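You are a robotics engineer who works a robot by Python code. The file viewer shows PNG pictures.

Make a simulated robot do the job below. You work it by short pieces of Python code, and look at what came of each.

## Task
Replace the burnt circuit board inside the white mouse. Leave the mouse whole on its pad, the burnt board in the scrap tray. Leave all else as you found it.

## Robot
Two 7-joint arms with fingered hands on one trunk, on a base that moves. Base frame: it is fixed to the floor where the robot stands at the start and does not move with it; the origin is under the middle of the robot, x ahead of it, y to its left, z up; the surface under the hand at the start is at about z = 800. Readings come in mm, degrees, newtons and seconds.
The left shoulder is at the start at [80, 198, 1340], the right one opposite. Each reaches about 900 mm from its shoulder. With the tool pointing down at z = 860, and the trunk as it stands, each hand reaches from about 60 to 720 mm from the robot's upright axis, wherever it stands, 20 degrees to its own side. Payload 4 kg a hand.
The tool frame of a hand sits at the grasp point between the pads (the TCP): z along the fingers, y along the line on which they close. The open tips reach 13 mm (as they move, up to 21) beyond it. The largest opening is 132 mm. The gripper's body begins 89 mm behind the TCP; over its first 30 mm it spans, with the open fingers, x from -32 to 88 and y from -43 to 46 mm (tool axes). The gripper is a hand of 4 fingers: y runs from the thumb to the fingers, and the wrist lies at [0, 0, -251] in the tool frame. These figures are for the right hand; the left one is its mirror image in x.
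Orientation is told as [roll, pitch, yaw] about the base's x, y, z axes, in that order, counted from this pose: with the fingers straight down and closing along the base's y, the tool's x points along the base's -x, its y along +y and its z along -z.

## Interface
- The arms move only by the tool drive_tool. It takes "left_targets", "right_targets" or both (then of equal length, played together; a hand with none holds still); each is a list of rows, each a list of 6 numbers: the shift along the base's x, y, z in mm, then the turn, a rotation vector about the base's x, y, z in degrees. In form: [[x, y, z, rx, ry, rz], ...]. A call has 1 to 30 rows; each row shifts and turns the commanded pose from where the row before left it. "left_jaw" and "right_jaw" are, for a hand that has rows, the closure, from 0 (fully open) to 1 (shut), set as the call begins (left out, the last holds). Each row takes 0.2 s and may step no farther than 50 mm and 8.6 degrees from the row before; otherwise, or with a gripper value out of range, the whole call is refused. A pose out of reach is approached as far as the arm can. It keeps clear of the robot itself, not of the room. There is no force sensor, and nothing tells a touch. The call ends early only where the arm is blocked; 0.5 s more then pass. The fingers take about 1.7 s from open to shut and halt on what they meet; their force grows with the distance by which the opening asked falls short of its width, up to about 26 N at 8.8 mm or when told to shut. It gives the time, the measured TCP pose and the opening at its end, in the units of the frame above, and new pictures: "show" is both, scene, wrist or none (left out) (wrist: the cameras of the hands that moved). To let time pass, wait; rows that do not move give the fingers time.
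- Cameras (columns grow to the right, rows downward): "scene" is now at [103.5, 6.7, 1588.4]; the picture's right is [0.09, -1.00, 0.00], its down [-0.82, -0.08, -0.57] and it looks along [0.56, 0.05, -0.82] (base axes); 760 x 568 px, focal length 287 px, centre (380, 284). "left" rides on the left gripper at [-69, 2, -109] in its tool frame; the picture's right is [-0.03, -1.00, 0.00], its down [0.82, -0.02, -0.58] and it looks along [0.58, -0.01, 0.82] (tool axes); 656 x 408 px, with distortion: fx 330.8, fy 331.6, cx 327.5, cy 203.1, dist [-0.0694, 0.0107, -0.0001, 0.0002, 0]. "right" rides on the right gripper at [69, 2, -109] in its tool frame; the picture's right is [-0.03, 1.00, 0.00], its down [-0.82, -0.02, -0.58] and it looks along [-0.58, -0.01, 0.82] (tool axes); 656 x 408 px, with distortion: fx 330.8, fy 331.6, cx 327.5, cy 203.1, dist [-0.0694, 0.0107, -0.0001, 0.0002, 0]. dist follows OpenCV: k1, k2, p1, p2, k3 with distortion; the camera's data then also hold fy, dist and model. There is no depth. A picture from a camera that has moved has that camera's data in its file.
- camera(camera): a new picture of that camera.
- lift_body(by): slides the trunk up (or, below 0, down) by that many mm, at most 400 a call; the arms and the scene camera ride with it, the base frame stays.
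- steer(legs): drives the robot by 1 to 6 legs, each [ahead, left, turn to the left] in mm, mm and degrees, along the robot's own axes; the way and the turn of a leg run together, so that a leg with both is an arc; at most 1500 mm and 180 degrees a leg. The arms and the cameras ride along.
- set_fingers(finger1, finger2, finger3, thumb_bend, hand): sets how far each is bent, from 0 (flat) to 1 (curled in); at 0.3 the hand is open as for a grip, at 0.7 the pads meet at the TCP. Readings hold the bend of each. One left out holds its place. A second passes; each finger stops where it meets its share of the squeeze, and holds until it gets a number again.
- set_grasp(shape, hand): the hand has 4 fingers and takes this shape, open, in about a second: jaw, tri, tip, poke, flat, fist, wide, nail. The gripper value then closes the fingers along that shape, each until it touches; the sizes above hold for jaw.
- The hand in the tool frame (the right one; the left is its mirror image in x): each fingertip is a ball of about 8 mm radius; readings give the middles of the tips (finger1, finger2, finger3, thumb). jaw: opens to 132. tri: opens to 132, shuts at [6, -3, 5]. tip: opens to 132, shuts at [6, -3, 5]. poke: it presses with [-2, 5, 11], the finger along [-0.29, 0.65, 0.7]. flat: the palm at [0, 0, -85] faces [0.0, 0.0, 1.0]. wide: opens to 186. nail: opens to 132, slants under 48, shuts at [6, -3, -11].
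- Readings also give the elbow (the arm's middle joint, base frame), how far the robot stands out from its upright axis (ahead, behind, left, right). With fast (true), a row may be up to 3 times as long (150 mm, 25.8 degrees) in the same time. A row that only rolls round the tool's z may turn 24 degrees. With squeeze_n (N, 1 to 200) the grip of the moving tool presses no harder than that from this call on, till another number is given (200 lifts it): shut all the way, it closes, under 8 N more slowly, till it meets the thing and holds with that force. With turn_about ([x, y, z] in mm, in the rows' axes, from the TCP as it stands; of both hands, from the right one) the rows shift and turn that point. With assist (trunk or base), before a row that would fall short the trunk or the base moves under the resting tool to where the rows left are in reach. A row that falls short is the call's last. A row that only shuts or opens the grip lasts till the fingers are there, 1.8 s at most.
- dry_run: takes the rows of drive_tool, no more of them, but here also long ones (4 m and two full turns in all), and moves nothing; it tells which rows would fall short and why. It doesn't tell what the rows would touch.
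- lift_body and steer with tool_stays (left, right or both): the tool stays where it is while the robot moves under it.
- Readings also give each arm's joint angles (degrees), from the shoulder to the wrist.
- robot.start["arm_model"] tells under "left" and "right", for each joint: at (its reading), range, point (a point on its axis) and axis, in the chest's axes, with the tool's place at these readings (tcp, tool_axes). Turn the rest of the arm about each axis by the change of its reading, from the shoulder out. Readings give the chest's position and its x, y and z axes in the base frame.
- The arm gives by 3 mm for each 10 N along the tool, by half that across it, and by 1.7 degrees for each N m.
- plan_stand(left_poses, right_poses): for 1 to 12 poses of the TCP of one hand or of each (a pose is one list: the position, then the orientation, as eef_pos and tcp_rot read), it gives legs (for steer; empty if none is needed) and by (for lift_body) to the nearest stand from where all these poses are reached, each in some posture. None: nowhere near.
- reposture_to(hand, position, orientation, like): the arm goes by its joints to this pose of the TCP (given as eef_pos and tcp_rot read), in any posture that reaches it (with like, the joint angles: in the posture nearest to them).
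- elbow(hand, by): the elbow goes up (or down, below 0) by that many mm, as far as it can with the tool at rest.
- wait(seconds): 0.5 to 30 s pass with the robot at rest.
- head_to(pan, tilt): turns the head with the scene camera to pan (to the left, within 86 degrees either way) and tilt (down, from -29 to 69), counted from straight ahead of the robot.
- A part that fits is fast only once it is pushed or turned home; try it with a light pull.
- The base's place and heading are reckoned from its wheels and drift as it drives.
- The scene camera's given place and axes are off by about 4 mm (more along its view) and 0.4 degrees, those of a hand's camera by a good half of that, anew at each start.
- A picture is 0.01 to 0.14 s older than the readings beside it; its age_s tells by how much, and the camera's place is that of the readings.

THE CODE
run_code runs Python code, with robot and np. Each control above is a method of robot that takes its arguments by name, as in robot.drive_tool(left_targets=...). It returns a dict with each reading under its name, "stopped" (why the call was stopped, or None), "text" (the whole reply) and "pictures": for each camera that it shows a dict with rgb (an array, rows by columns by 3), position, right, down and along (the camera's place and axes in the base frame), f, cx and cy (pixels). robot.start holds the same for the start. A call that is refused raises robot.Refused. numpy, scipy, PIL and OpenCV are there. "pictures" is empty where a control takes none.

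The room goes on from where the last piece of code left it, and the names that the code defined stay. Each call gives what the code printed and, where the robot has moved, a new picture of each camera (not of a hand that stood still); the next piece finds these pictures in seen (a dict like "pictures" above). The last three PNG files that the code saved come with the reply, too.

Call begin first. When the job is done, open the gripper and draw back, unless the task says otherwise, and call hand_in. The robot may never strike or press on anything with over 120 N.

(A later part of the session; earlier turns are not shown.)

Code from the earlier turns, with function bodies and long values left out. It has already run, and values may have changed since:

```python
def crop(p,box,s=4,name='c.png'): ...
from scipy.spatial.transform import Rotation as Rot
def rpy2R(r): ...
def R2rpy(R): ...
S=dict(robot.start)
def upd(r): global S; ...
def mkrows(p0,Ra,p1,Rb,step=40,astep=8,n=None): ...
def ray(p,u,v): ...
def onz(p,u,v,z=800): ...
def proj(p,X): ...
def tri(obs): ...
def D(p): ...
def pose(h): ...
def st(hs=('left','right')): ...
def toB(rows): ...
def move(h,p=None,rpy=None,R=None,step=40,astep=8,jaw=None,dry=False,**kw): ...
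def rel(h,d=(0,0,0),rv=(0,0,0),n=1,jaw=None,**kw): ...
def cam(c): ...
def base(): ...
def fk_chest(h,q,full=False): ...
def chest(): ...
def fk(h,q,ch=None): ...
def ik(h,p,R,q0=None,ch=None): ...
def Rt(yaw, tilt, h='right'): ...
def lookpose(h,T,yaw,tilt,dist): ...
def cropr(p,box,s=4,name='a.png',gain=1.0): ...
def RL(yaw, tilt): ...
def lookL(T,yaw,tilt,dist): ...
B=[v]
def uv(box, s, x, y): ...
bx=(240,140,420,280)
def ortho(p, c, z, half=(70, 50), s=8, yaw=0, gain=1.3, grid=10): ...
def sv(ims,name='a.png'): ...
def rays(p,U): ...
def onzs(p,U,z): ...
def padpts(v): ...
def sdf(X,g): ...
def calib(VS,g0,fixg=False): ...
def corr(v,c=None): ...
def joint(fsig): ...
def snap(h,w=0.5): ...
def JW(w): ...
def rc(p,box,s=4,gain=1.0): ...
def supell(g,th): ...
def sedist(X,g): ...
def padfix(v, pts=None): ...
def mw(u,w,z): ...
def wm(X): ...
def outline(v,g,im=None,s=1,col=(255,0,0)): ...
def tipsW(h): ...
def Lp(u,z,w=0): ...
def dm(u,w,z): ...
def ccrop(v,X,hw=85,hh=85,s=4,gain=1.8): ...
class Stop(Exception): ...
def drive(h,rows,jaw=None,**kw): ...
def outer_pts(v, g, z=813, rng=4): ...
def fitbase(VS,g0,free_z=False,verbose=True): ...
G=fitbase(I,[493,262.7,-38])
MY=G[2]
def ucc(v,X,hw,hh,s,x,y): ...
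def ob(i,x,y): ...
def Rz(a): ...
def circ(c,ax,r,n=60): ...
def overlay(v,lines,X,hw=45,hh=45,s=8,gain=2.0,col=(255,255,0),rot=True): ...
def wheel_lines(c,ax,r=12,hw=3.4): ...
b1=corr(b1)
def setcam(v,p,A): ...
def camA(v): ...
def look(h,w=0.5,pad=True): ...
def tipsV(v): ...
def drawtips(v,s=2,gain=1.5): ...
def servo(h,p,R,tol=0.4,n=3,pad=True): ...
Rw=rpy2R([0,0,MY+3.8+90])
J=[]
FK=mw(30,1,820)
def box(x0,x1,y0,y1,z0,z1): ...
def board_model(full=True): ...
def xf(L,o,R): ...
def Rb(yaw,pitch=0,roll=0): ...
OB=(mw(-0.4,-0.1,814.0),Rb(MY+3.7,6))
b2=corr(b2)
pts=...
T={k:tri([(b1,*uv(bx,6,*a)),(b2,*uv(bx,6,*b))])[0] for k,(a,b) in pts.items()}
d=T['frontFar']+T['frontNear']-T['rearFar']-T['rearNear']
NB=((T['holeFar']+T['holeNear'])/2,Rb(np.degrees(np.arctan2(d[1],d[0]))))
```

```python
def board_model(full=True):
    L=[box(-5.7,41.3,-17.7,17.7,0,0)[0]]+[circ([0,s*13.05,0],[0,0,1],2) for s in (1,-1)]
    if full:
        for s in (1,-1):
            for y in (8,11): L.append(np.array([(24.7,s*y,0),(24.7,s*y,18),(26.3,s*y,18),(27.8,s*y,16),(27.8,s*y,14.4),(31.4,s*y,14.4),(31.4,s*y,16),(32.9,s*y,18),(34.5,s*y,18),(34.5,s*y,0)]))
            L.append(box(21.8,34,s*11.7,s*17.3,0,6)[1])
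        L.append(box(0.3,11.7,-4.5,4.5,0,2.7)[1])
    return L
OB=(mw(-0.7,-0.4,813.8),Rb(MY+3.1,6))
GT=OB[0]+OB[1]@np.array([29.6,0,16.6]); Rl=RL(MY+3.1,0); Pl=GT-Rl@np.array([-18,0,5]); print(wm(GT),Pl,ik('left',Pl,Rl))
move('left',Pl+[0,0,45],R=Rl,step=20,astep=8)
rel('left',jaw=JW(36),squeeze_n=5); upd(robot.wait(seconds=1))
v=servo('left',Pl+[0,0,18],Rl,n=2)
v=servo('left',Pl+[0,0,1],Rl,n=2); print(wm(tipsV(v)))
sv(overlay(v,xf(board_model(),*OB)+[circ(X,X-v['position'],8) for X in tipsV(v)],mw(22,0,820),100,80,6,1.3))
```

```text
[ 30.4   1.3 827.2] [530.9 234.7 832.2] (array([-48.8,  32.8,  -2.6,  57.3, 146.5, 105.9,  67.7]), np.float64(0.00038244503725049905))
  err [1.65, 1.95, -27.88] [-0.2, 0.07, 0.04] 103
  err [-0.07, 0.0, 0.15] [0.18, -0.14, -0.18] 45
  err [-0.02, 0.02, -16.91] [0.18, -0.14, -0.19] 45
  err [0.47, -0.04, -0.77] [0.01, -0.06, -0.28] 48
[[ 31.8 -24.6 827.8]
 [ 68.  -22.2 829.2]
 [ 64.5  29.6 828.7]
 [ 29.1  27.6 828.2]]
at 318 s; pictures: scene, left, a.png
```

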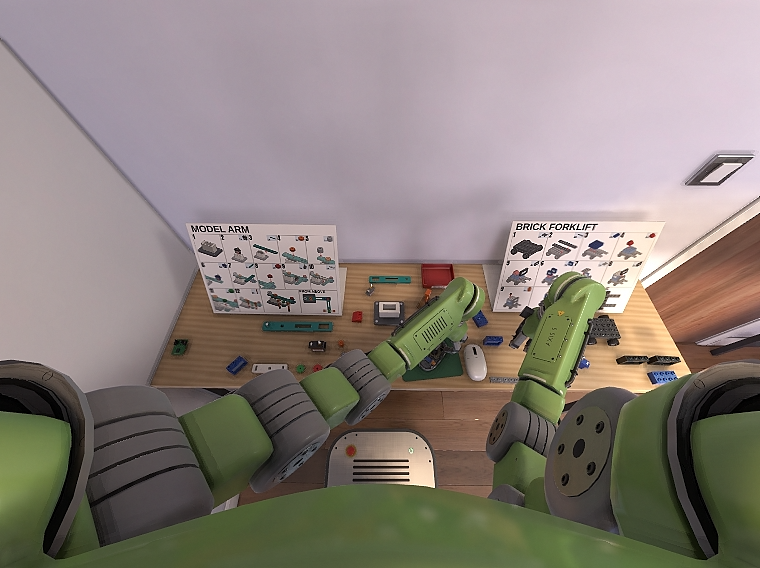

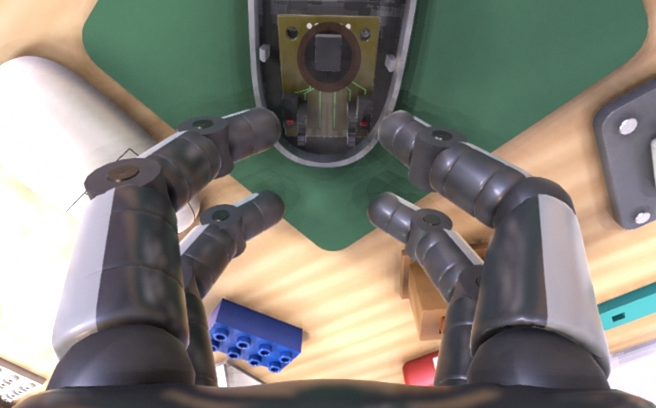

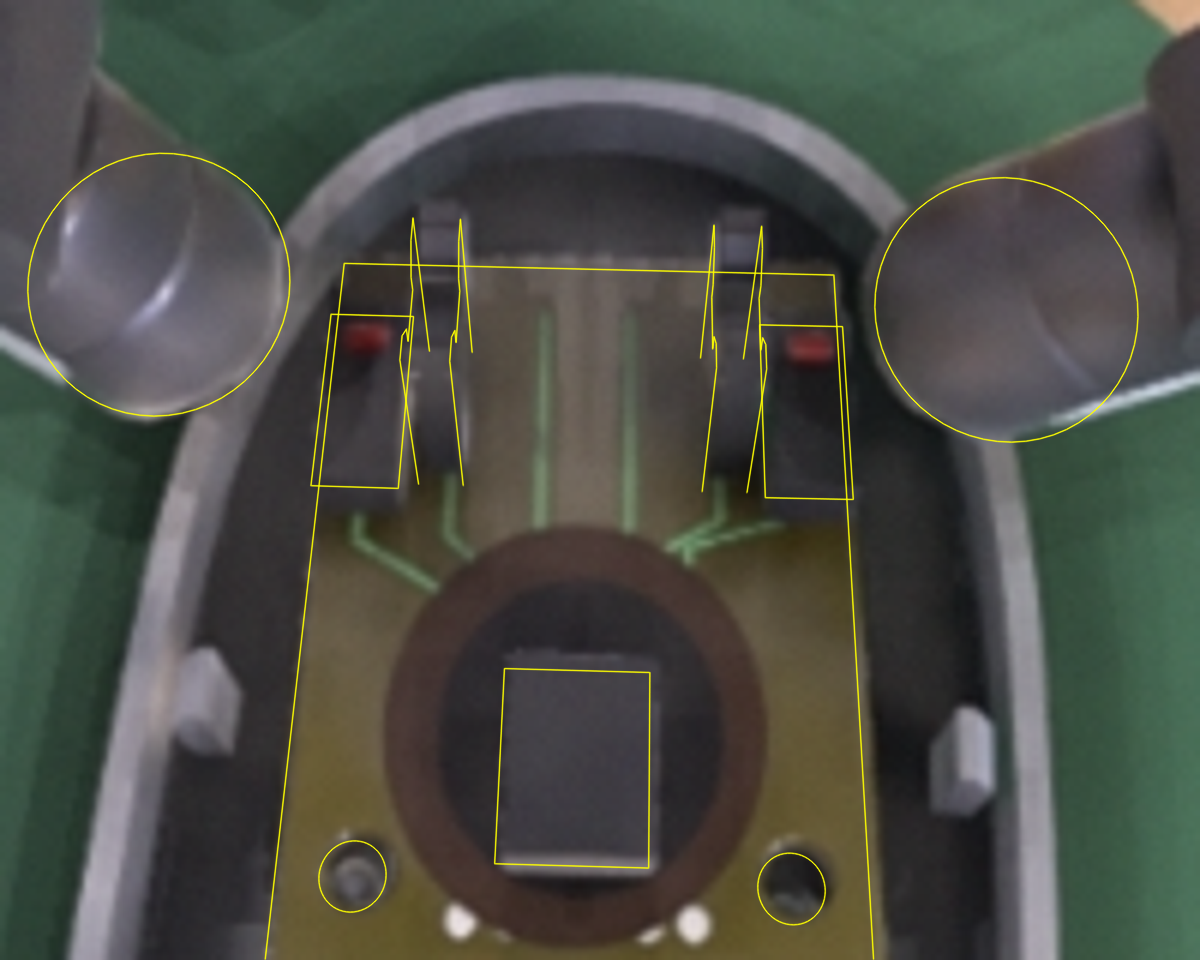

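```python
rel('left',dm(0.6,-0.3,-0.7))
rel('left',jaw=1,squeeze_n=5); upd(robot.wait(seconds=1)); v0=look('left'); print(wm(tipsV(v0)),S['left_fingertips'])
rel('left',[0,0,8],n=4); v1=look('left'); print(wm(tipsV(v1)))
sv([rc(x,(230,0,430,190),3.5,1.4) for x in (v0,v1)])
```

```text
[[ 32.1 -14.7 827.6]
 [ 67.7  -2.5 827.7]
 [ 66.5   8.8 827.7]
 [ 30.   18.8 827.3]] [[-17.9, 15.6, 4.8], [18.4, 5.5, 4.7], [17.8, -5.9, 4.7], [-18.1, -17.9, 5.1]]
[[ 32.4 -14.6 834.2]
 [ 68.   -2.5 834.3]
 [ 66.8   8.8 834.3]
 [ 30.3  18.8 833.8]]
at 323 s; pictures: scene, left, a.png
```

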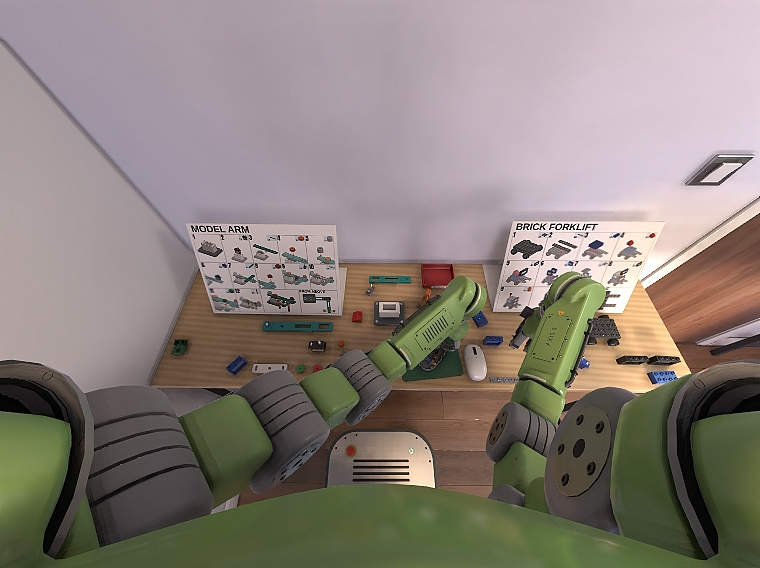

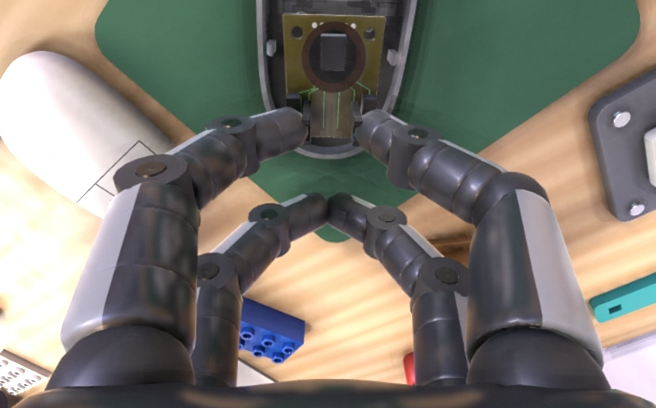

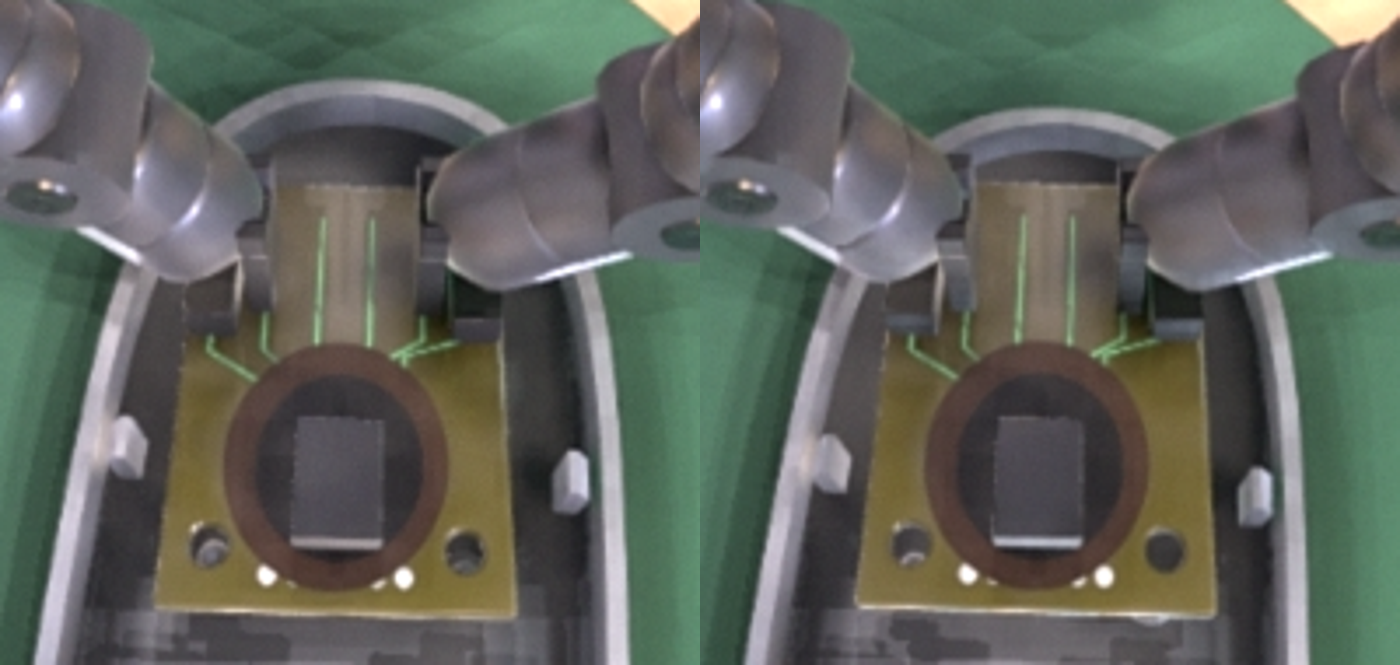

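```python
rel('left',[0,0,30],n=3)
Rl2=RL(-20,6); tp=np.array([555.,325,821.5])
move('left',tp+[0,0,45]-Rl2@np.array([-18,0,5]),R=Rl2,step=15,astep=5)
move('left',tp+[0,0,6]-Rl2@np.array([-18,0,5]),R=Rl2,step=10,astep=5)
ims=[]
for i in range(4):
    v=look('left'); print(tipsV(v)[[0,3]].mean(0),v['npad']); ims.append(rc(v,(260,0,410,190),2.4,1.4))
    if i<3: rel('left',[0,0,-2])
sv(ims)
```

```text
[555.7 327.7 828.9] 58
[555.2 326.5 827.3] 57
[555.3 327.3 825.3] 56
[555.  326.4 823.7] 56
at 331 s; pictures: scene, left, a.png
```

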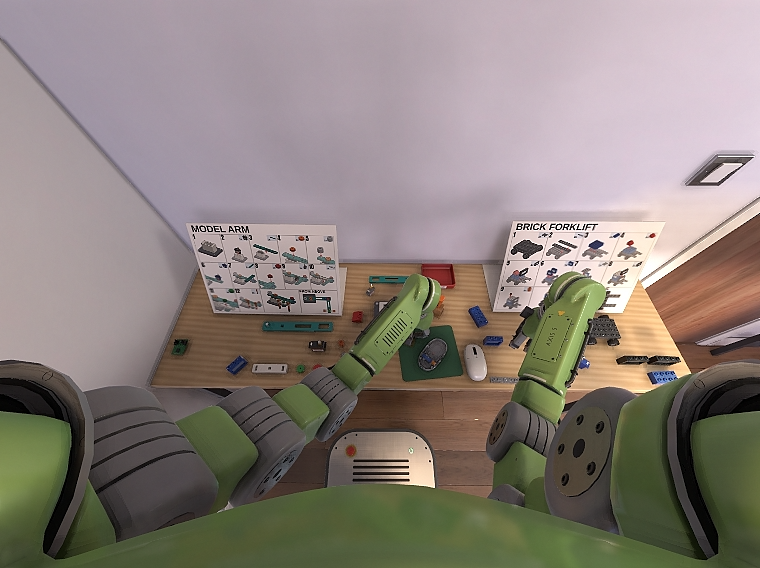

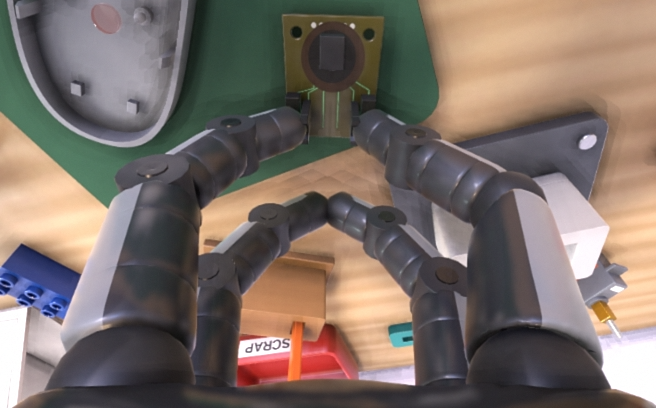

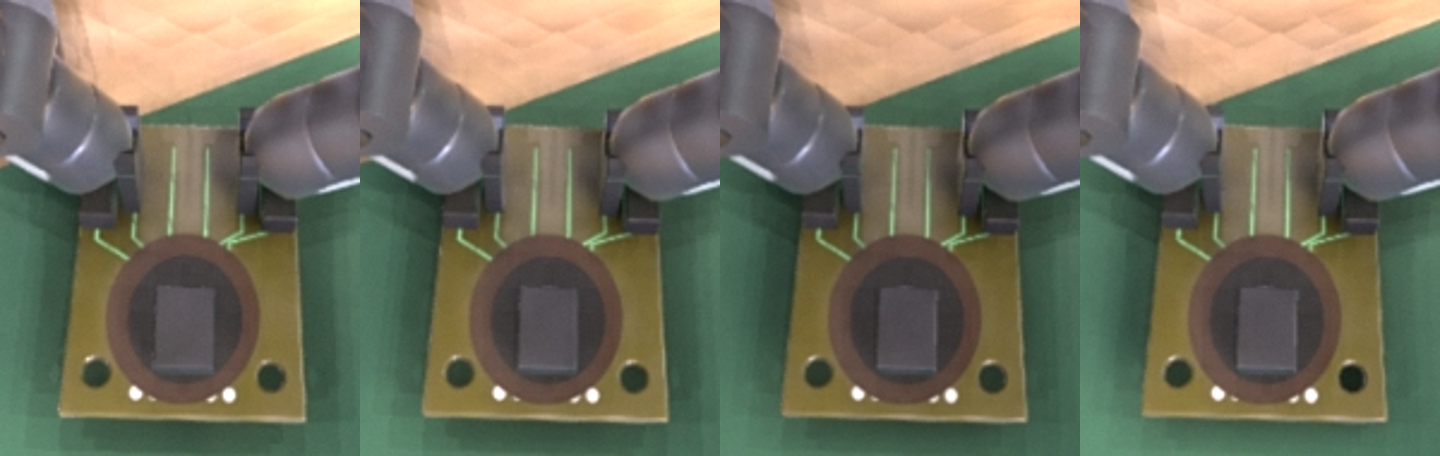

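```python
rel('left',[-8,0,0],n=2); rel('left',[0,0,-2.2],n=2); v=look('left'); print(tipsV(v)[[0,3]].mean(0))
rel('left',jaw=JW(32)); upd(robot.wait(seconds=0.7)); v=look('left',0)
rel('left',[-3,0,12],n=3); rel('left',[-10,0,35],n=3); rel('left',jaw=0)
K=[]
PN=mw(0,0,810)
for yaw,tilt,dist,dz in [(MY,0,150,12),(MY,25,150,15),(MY-50,12,160,15)]:
    p,R=lookL(PN+[0,0,dz],yaw,tilt,dist); q,e=ik('left',p,R); print(p,q,round(e,1))
    p[2]=max(p[2],848)
    move('left',p+[0,0,30],R=R,step=20,astep=6); move('left',p,R=R,step=15); K.append(look('left')); print(K[-1]['npad'])
    rel('left',[0,0,30],n=2)
sv([ccrop(K[0],mw(10,0,810),70,100,5,1.3),ccrop(K[1],mw(10,0,810),70,100,5,1.3)],'a.png'); sv(ccrop(K[2],mw(10,0,810),100,80,6,1.3),'b.png')
```

```text
[547.7 326.7 820.6]
[479.7 277.1 836. ] [-50.2  15.4   4.2  76.3 140.1 118.2  59.6] 0.0
151
[476.6 279.9 830.1] [-53.2  -3.2   3.8  94.9 150.1  84.2  78.9] 0.0
104
[493.9 292.7 841.8] [-42.4   7.3   6.9  84.1 153.5 109.9   6.8] 0.0
158
at 350 s; pictures: scene, left, a.png, b.png
```

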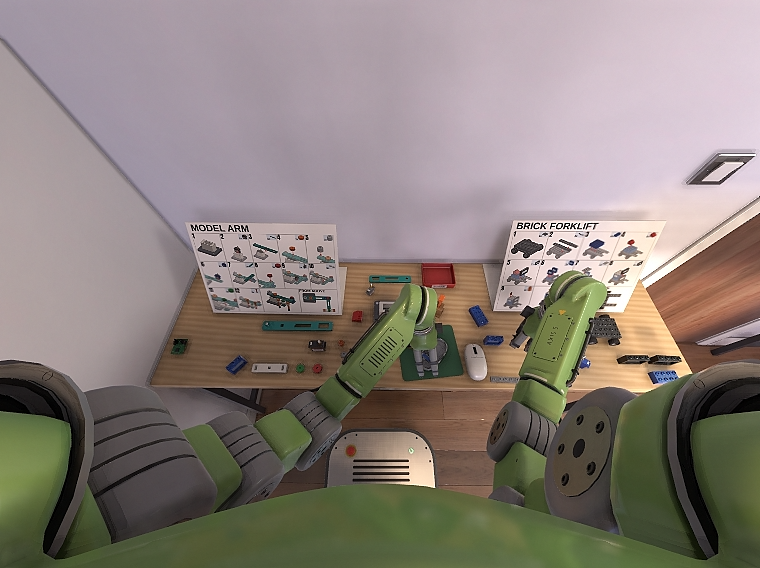

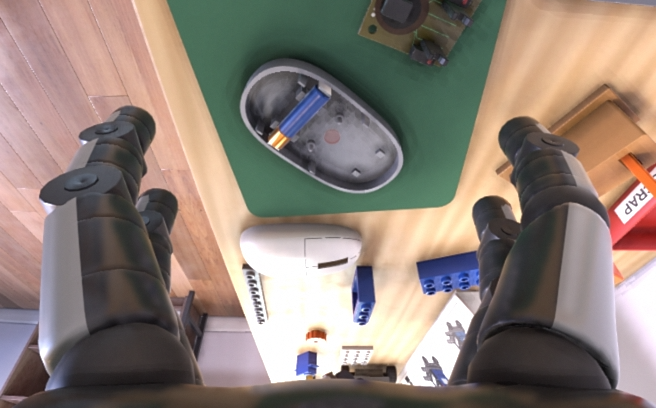

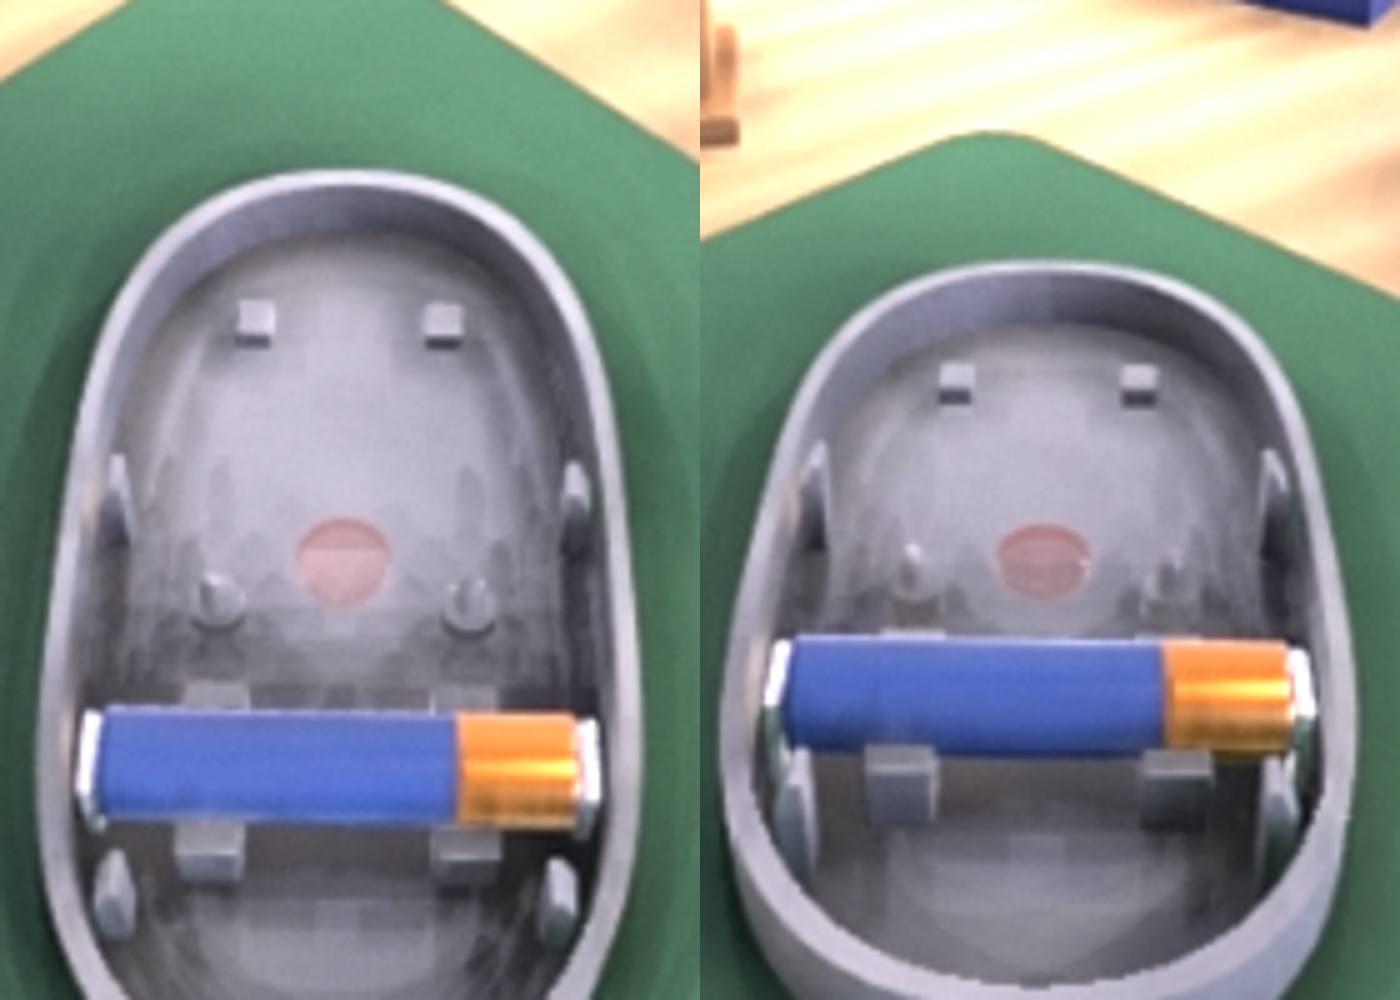

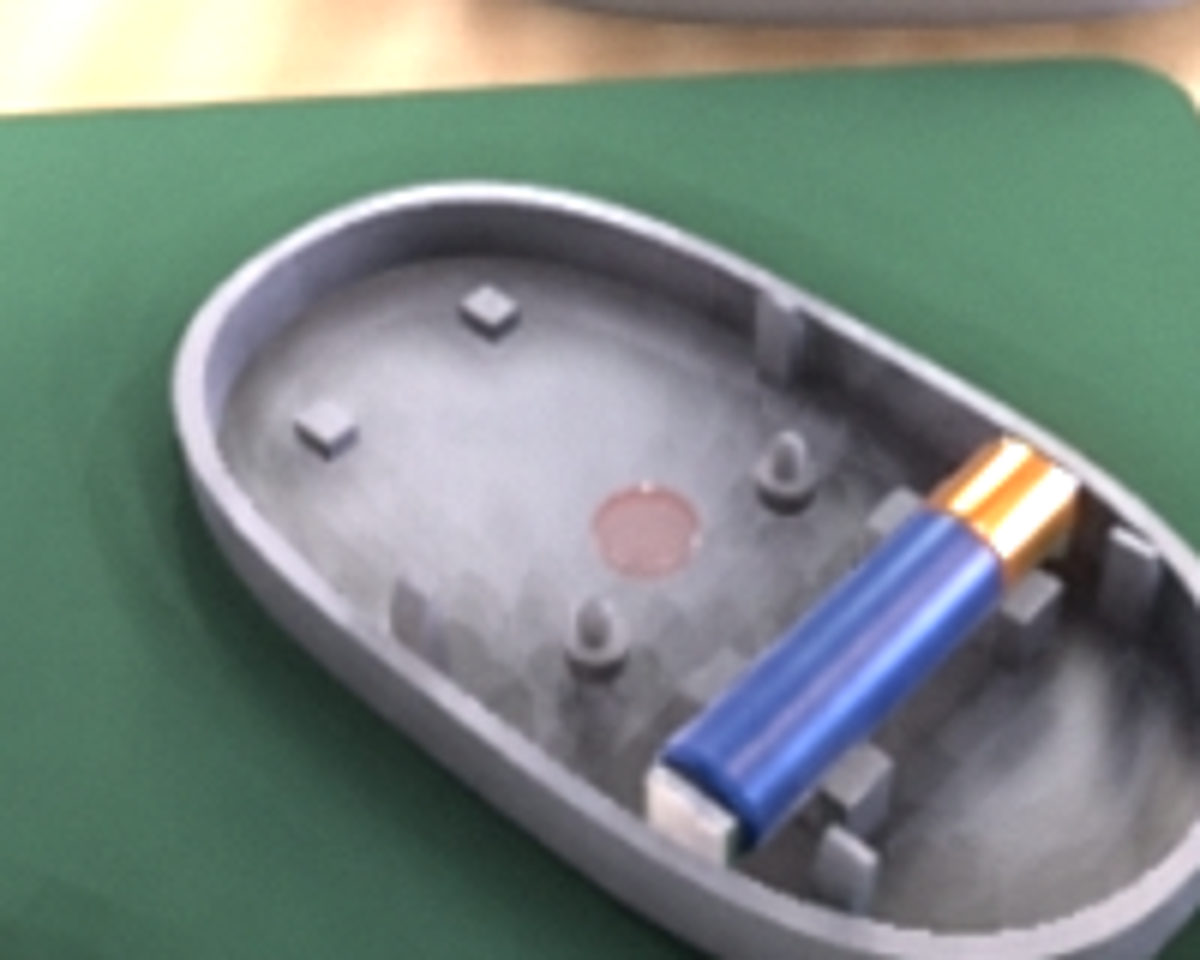

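```python
for v in K: fitbase([v],G)
G=fitbase(K,G); MC=G[:2].copy(); MY=G[2]
X0=mw(10,0,810)
def ok(i,x,y,X0=np.r_[mw(10,0,810)]):
    return (K[i],*ucc(K[i],XK,*((70,100,5,x-700*i,y) if i<2 else (100,80,6,x,y))))
c,s=np.cos(np.radians(-41.18)),np.sin(np.radians(-41.18)); XK=np.array([492.96+10*c,264.85+10*s,810])
F={'pinL':[(0,213,576),(1,911,545),(2,595,601)],'pinR':[(0,470,579),(1,1171,548),(2,790,434)],'collarL':[(0,217,600),(1,914,577),(2,596,643)],'collarR':[(0,469,603),(1,1168,581),(2,787,472)],
'restL':[(0,256,317),(1,957,377),(2,326,421)],'restR':[(0,444,321),(1,1140,379),(2,489,304)],'tabL':[(0,118,458),(1,821,443),(2,402,582)],'tabR':[(0,574,463),(1,1269,452),(2,778,290)]}
for k,o in F.items():
    X,res=tri([ok(*a) for a in o]); print(k,wm(X),np.abs(res).max())
sv([ortho(K[0],mw(12,0,0),807.7,half=(32,24),s=14,yaw=MY,grid=5),ortho(K[2],mw(12,0,0),807.7,half=(32,24),s=14,yaw=MY,grid=5)])
```

```text
base [493.09, 264.84, -41.03, 813.0] n 120 med 0.18
base [493.06, 264.76, -41.05, 813.0] n 120 med 0.11
base [492.91, 264.83, -40.99, 813.0] n 120 med 0.17
base [493.03, 264.8, -41.01, 813.0] n 360 med 0.19
pinL [ -2.2  13.  813.3] 0.3
pinR [ -2.4 -12.7 813.5] 0.4
collarL [ -2.2  13.  808.4] 1.2
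collarR [ -2.3 -12.7 808.8] 0.7
restL [ 35.5  10.8 807.7] 0.2
restR [ 35.3 -11.1 807.9] 0.2
tabL [  9.9  23.4 816.2] 1.0
tabR [  8.3 -23.3 817.8] 1.4
at 350 s; pictures: a.png
```

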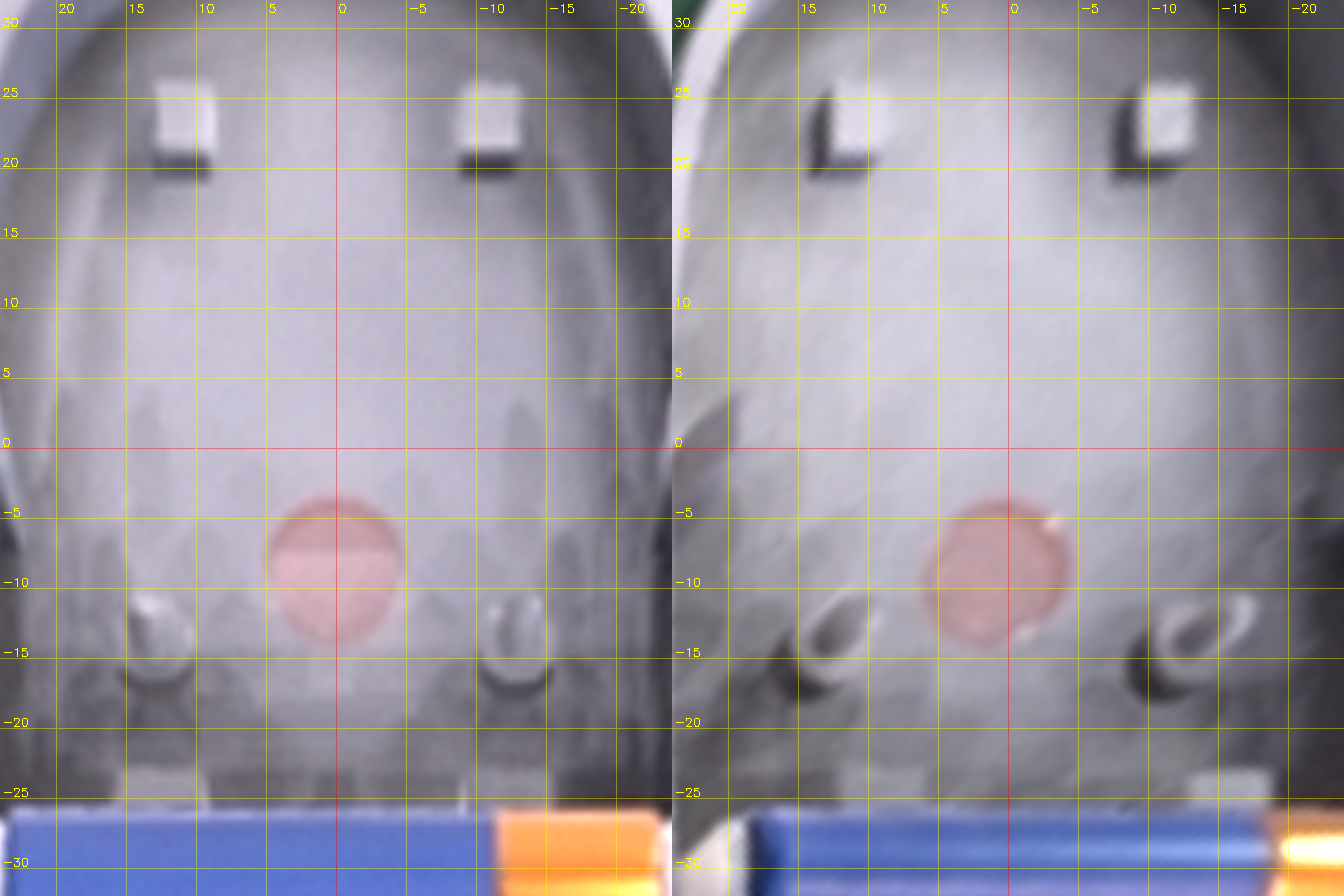

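```python
move('left',[500,420,920],R=RL(-20,0),step=30)
move('left',[500,700,920],R=RL(60,0),step=35)
Rs=RL(88.4,0)
move('left',[525,950,890],R=Rs,step=30,jaw=JW(40))
print(S['stands out'],base())
N=[look('left',pad=False)]
move('left',[535,1000,865],R=Rs,step=20); N.append(look('left',pad=False)); st('left'); print(S['stands out'])
sv([overlay(v,xf(board_model(),*NB),NB[0]+[18,0,5],55,45,6.5,1.4) for v in N])
```

```text
[468.0, 275.0, 583.0, 470.0] (np.float64(114.9932140713814), np.float64(424.19693624251164), -0.3000000000000007)
left [ 534.9 1001.5  862.5] [  0.1   0.2 -91.9] w 39.2 j [48.9, 30.5, -1.9, 66.9, 140.8, 116.9, 90.5]
[479.0, 275.0, 632.0, 470.0]
at 361 s; pictures: scene, left, a.png
```

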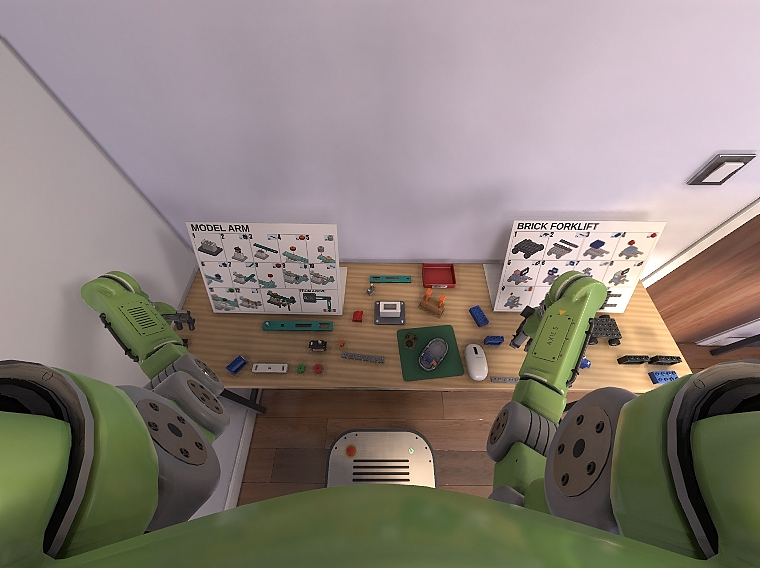

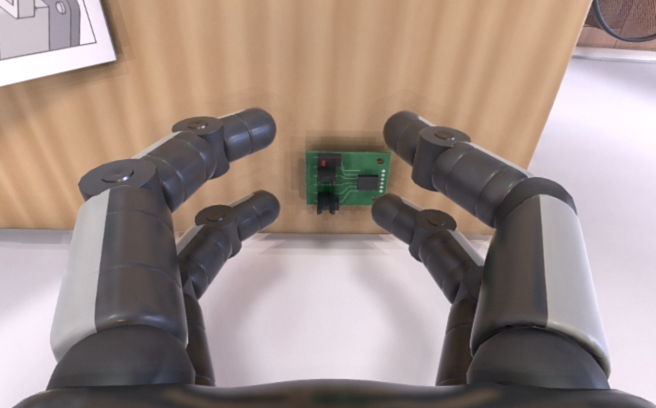

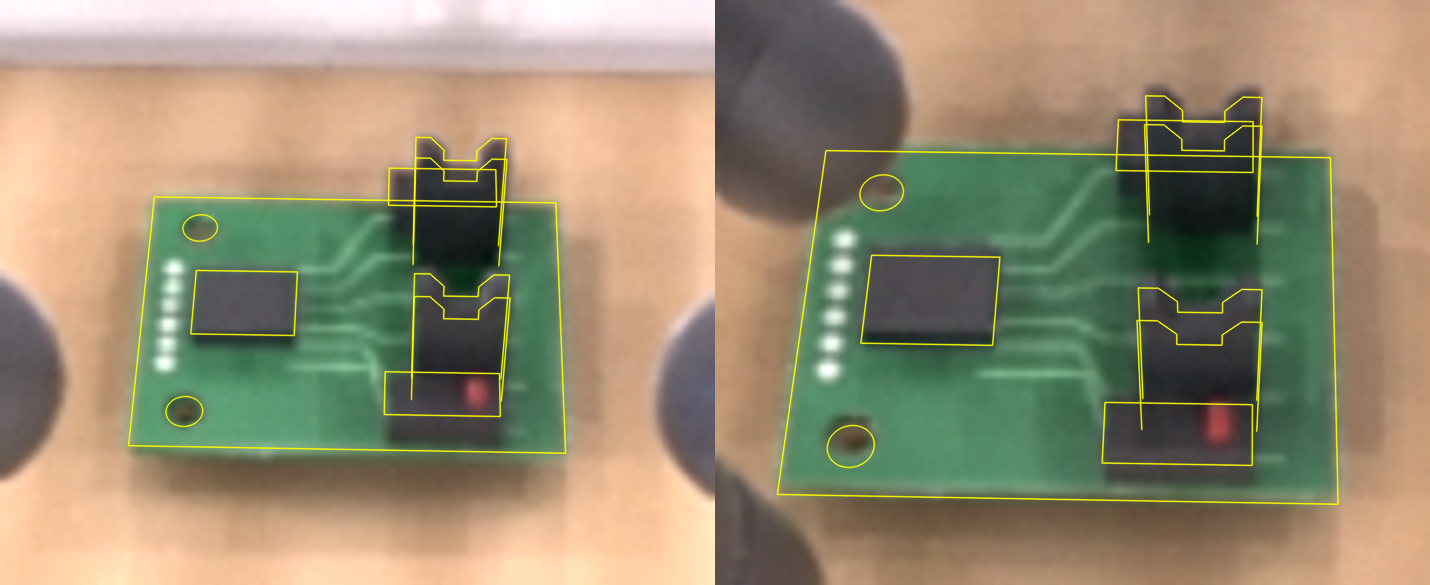

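```python
NB=(NB[0]+[0.1,0.3,0],NB[1])
GT=NB[0]+NB[1]@np.array([29.6,-9.5,14.3]); Ps=GT-Rs@np.array([18,0,5]); print(GT,Ps)
rel('left',jaw=JW(25),squeeze_n=5); upd(robot.wait(seconds=0.7))
v=servo('left',Ps+[0,0,18],Rs,n=2,pad=False)
v=servo('left',Ps,Rs,n=2,pad=False); print(tipsV(v),S['stands out'])
sv(overlay(v,xf(board_model(),*NB)+[circ(X,X-v['position'],8) for X in tipsV(v)],GT,100,60,7,1.4))
```

```text
[ 535.8 1023.2  824. ] [ 535.3 1005.2  829. ]
  err [0.35, 4.35, -15.84] [-0.26, 0.14, 0.26] 0
  err [-0.53, -0.58, 0.11] [0.33, 0.11, -0.29] 0
  err [0.07, -0.29, -18.47] [-0.15, 0.03, 0.26] 0
  err [-0.8, 0.81, -0.47] [-0.11, -0.05, -0.26] 0
[[ 553.9  986.   823.4]
 [ 555.8 1021.8  824. ]
 [ 514.5 1023.1  824.6]
 [ 513.5  986.6  823.5]] [473.0, 275.0, 635.0, 470.0]
at 368 s; pictures: scene, left, a.png
```

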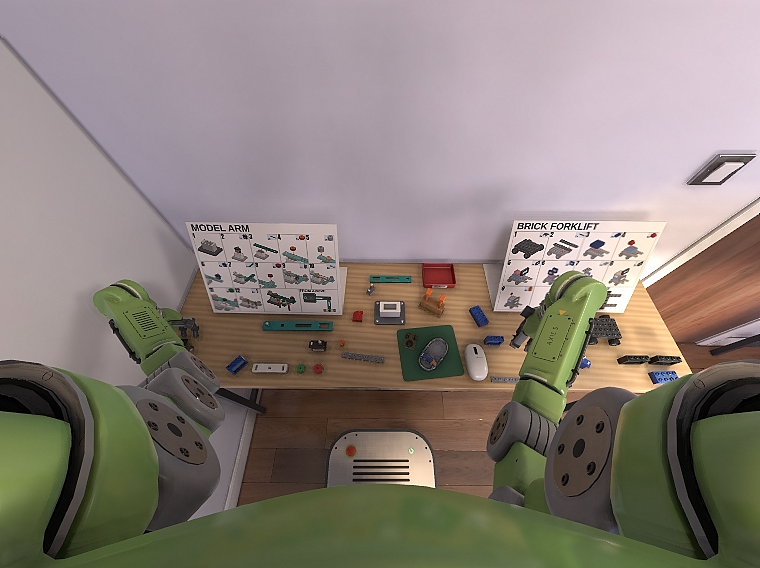

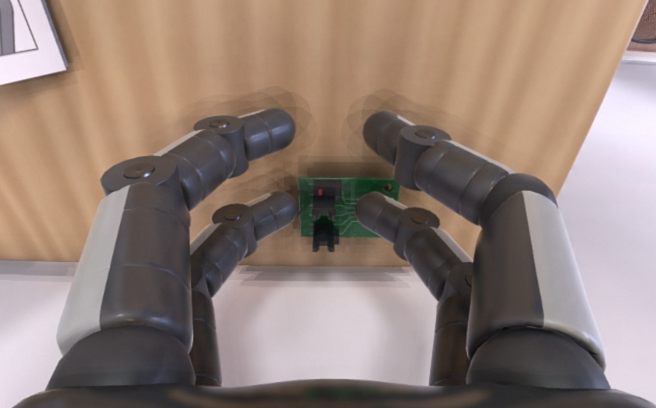

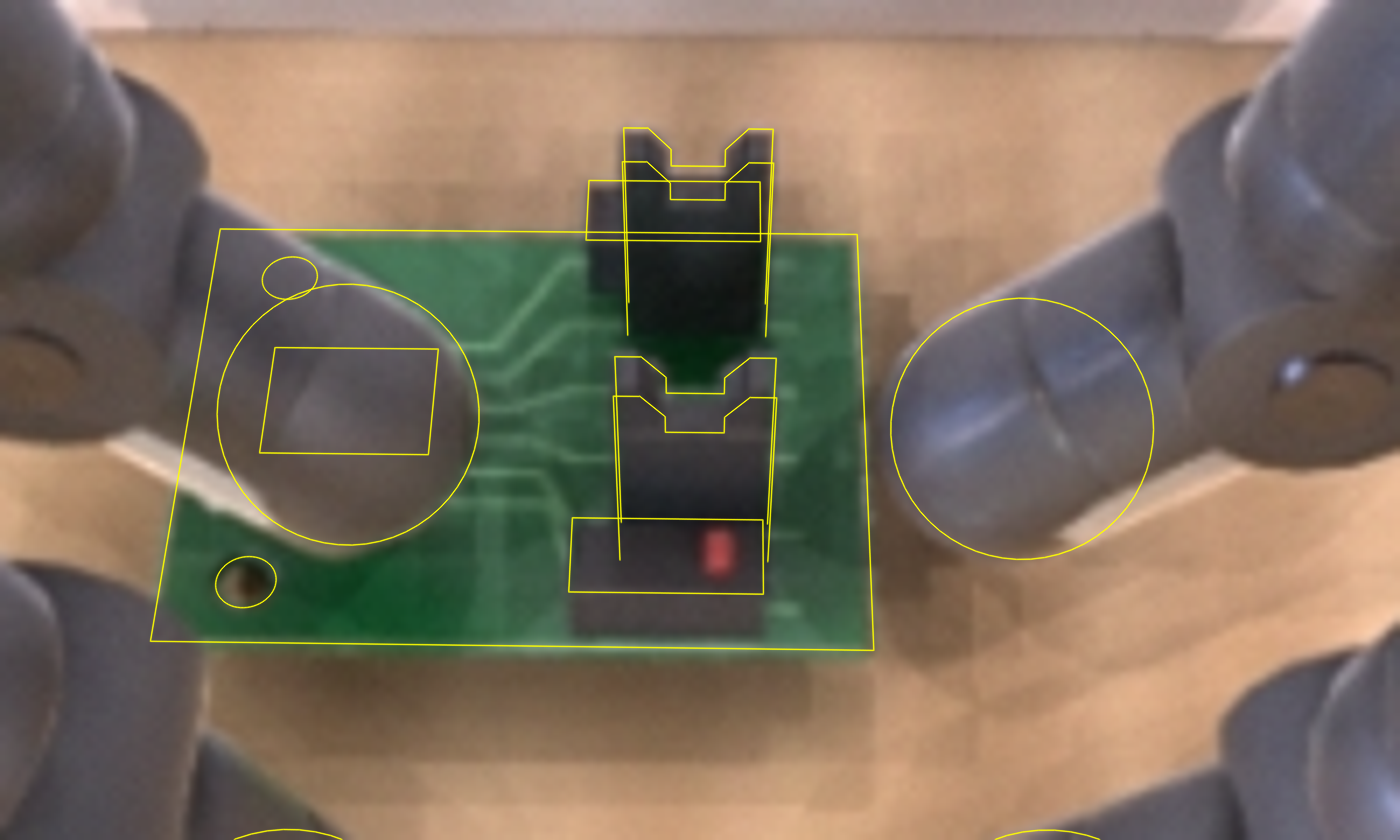

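```python
rel('left',[0.5,0.8,0])
rel('left',jaw=1,squeeze_n=6); upd(robot.wait(seconds=1)); v0=look('left',pad=False); print(S['left_fingertips'])
rel('left',[0,0,6],n=3); v1=look('left',pad=False)
rel('left',[0,0,10],n=3); v2=look('left',pad=False); print(S['left_fingertips'])
sv([rc(x,(260,120,420,270),3,1.4) for x in (v0,v1,v2)])
```

```text
[[-18.3, 5.0, 3.9], [18.3, 11.1, 5.3], [18.2, -10.0, 6.8], [-18.0, -7.3, 4.1]]
[[-18.3, 5.0, 3.9], [18.3, 11.1, 5.3], [18.2, -10.0, 6.8], [-18.0, -7.3, 4.1]]
at 375 s; pictures: scene, left, a.png
```

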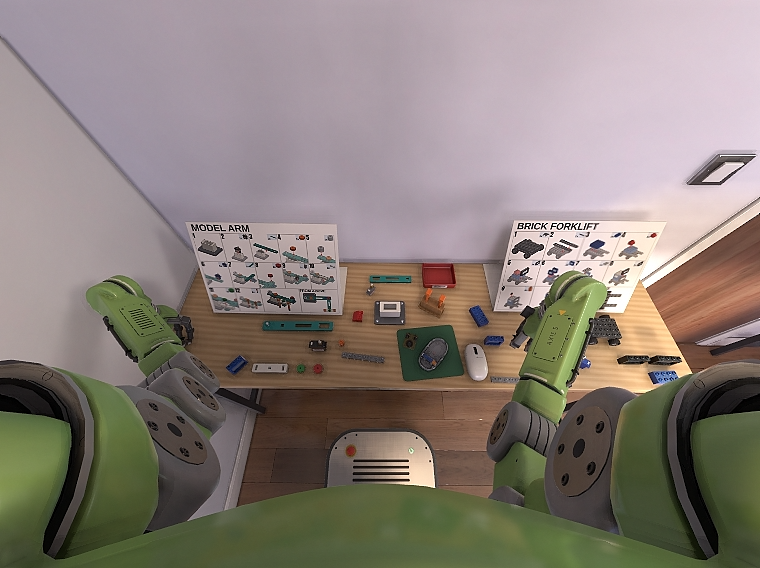

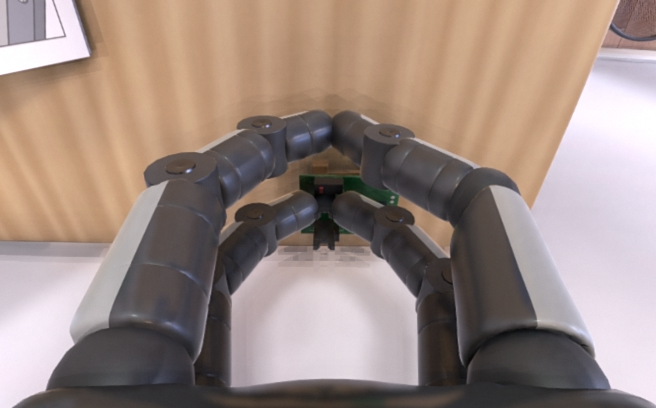

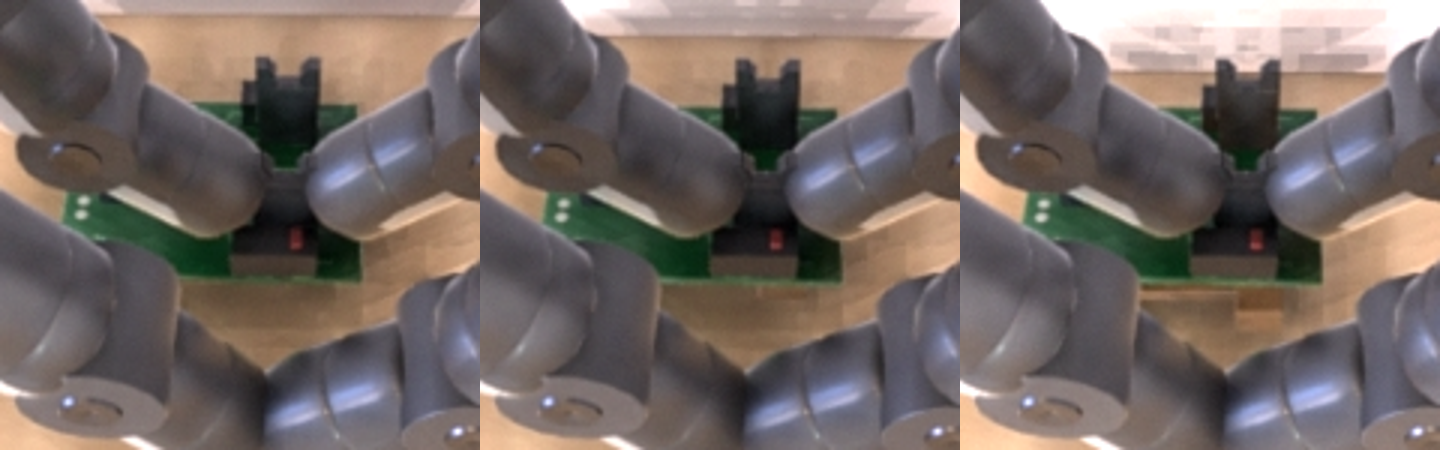

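```python
rel('left',[0,-20,8],n=2); rel('left',[-5,-75,0],n=5)
z=pose('left')[0][2]; rel('left',[0,0,826-z],n=4); v=look('left',pad=False); print(v['p'])
rel('left',[0,0,821.2-v['p'][2]],n=3); v=look('left',pad=False); print(v['p'])
rel('left',jaw=JW(24)); upd(robot.wait(seconds=0.7))
rel('left',[0,0,30],n=4); v=look('left',pad=False)
NB2=(NB[0]+[-4.5,-94.5,-7.8],NB[1])
sv(overlay(v,xf(board_model(),*NB2),NB2[0]+[18,10,5],110,90,5,1.4))
```

```text
[529.1 910.6 827.1]
[529.5 911.  819.7]
at 384 s; pictures: scene, left, a.png
```

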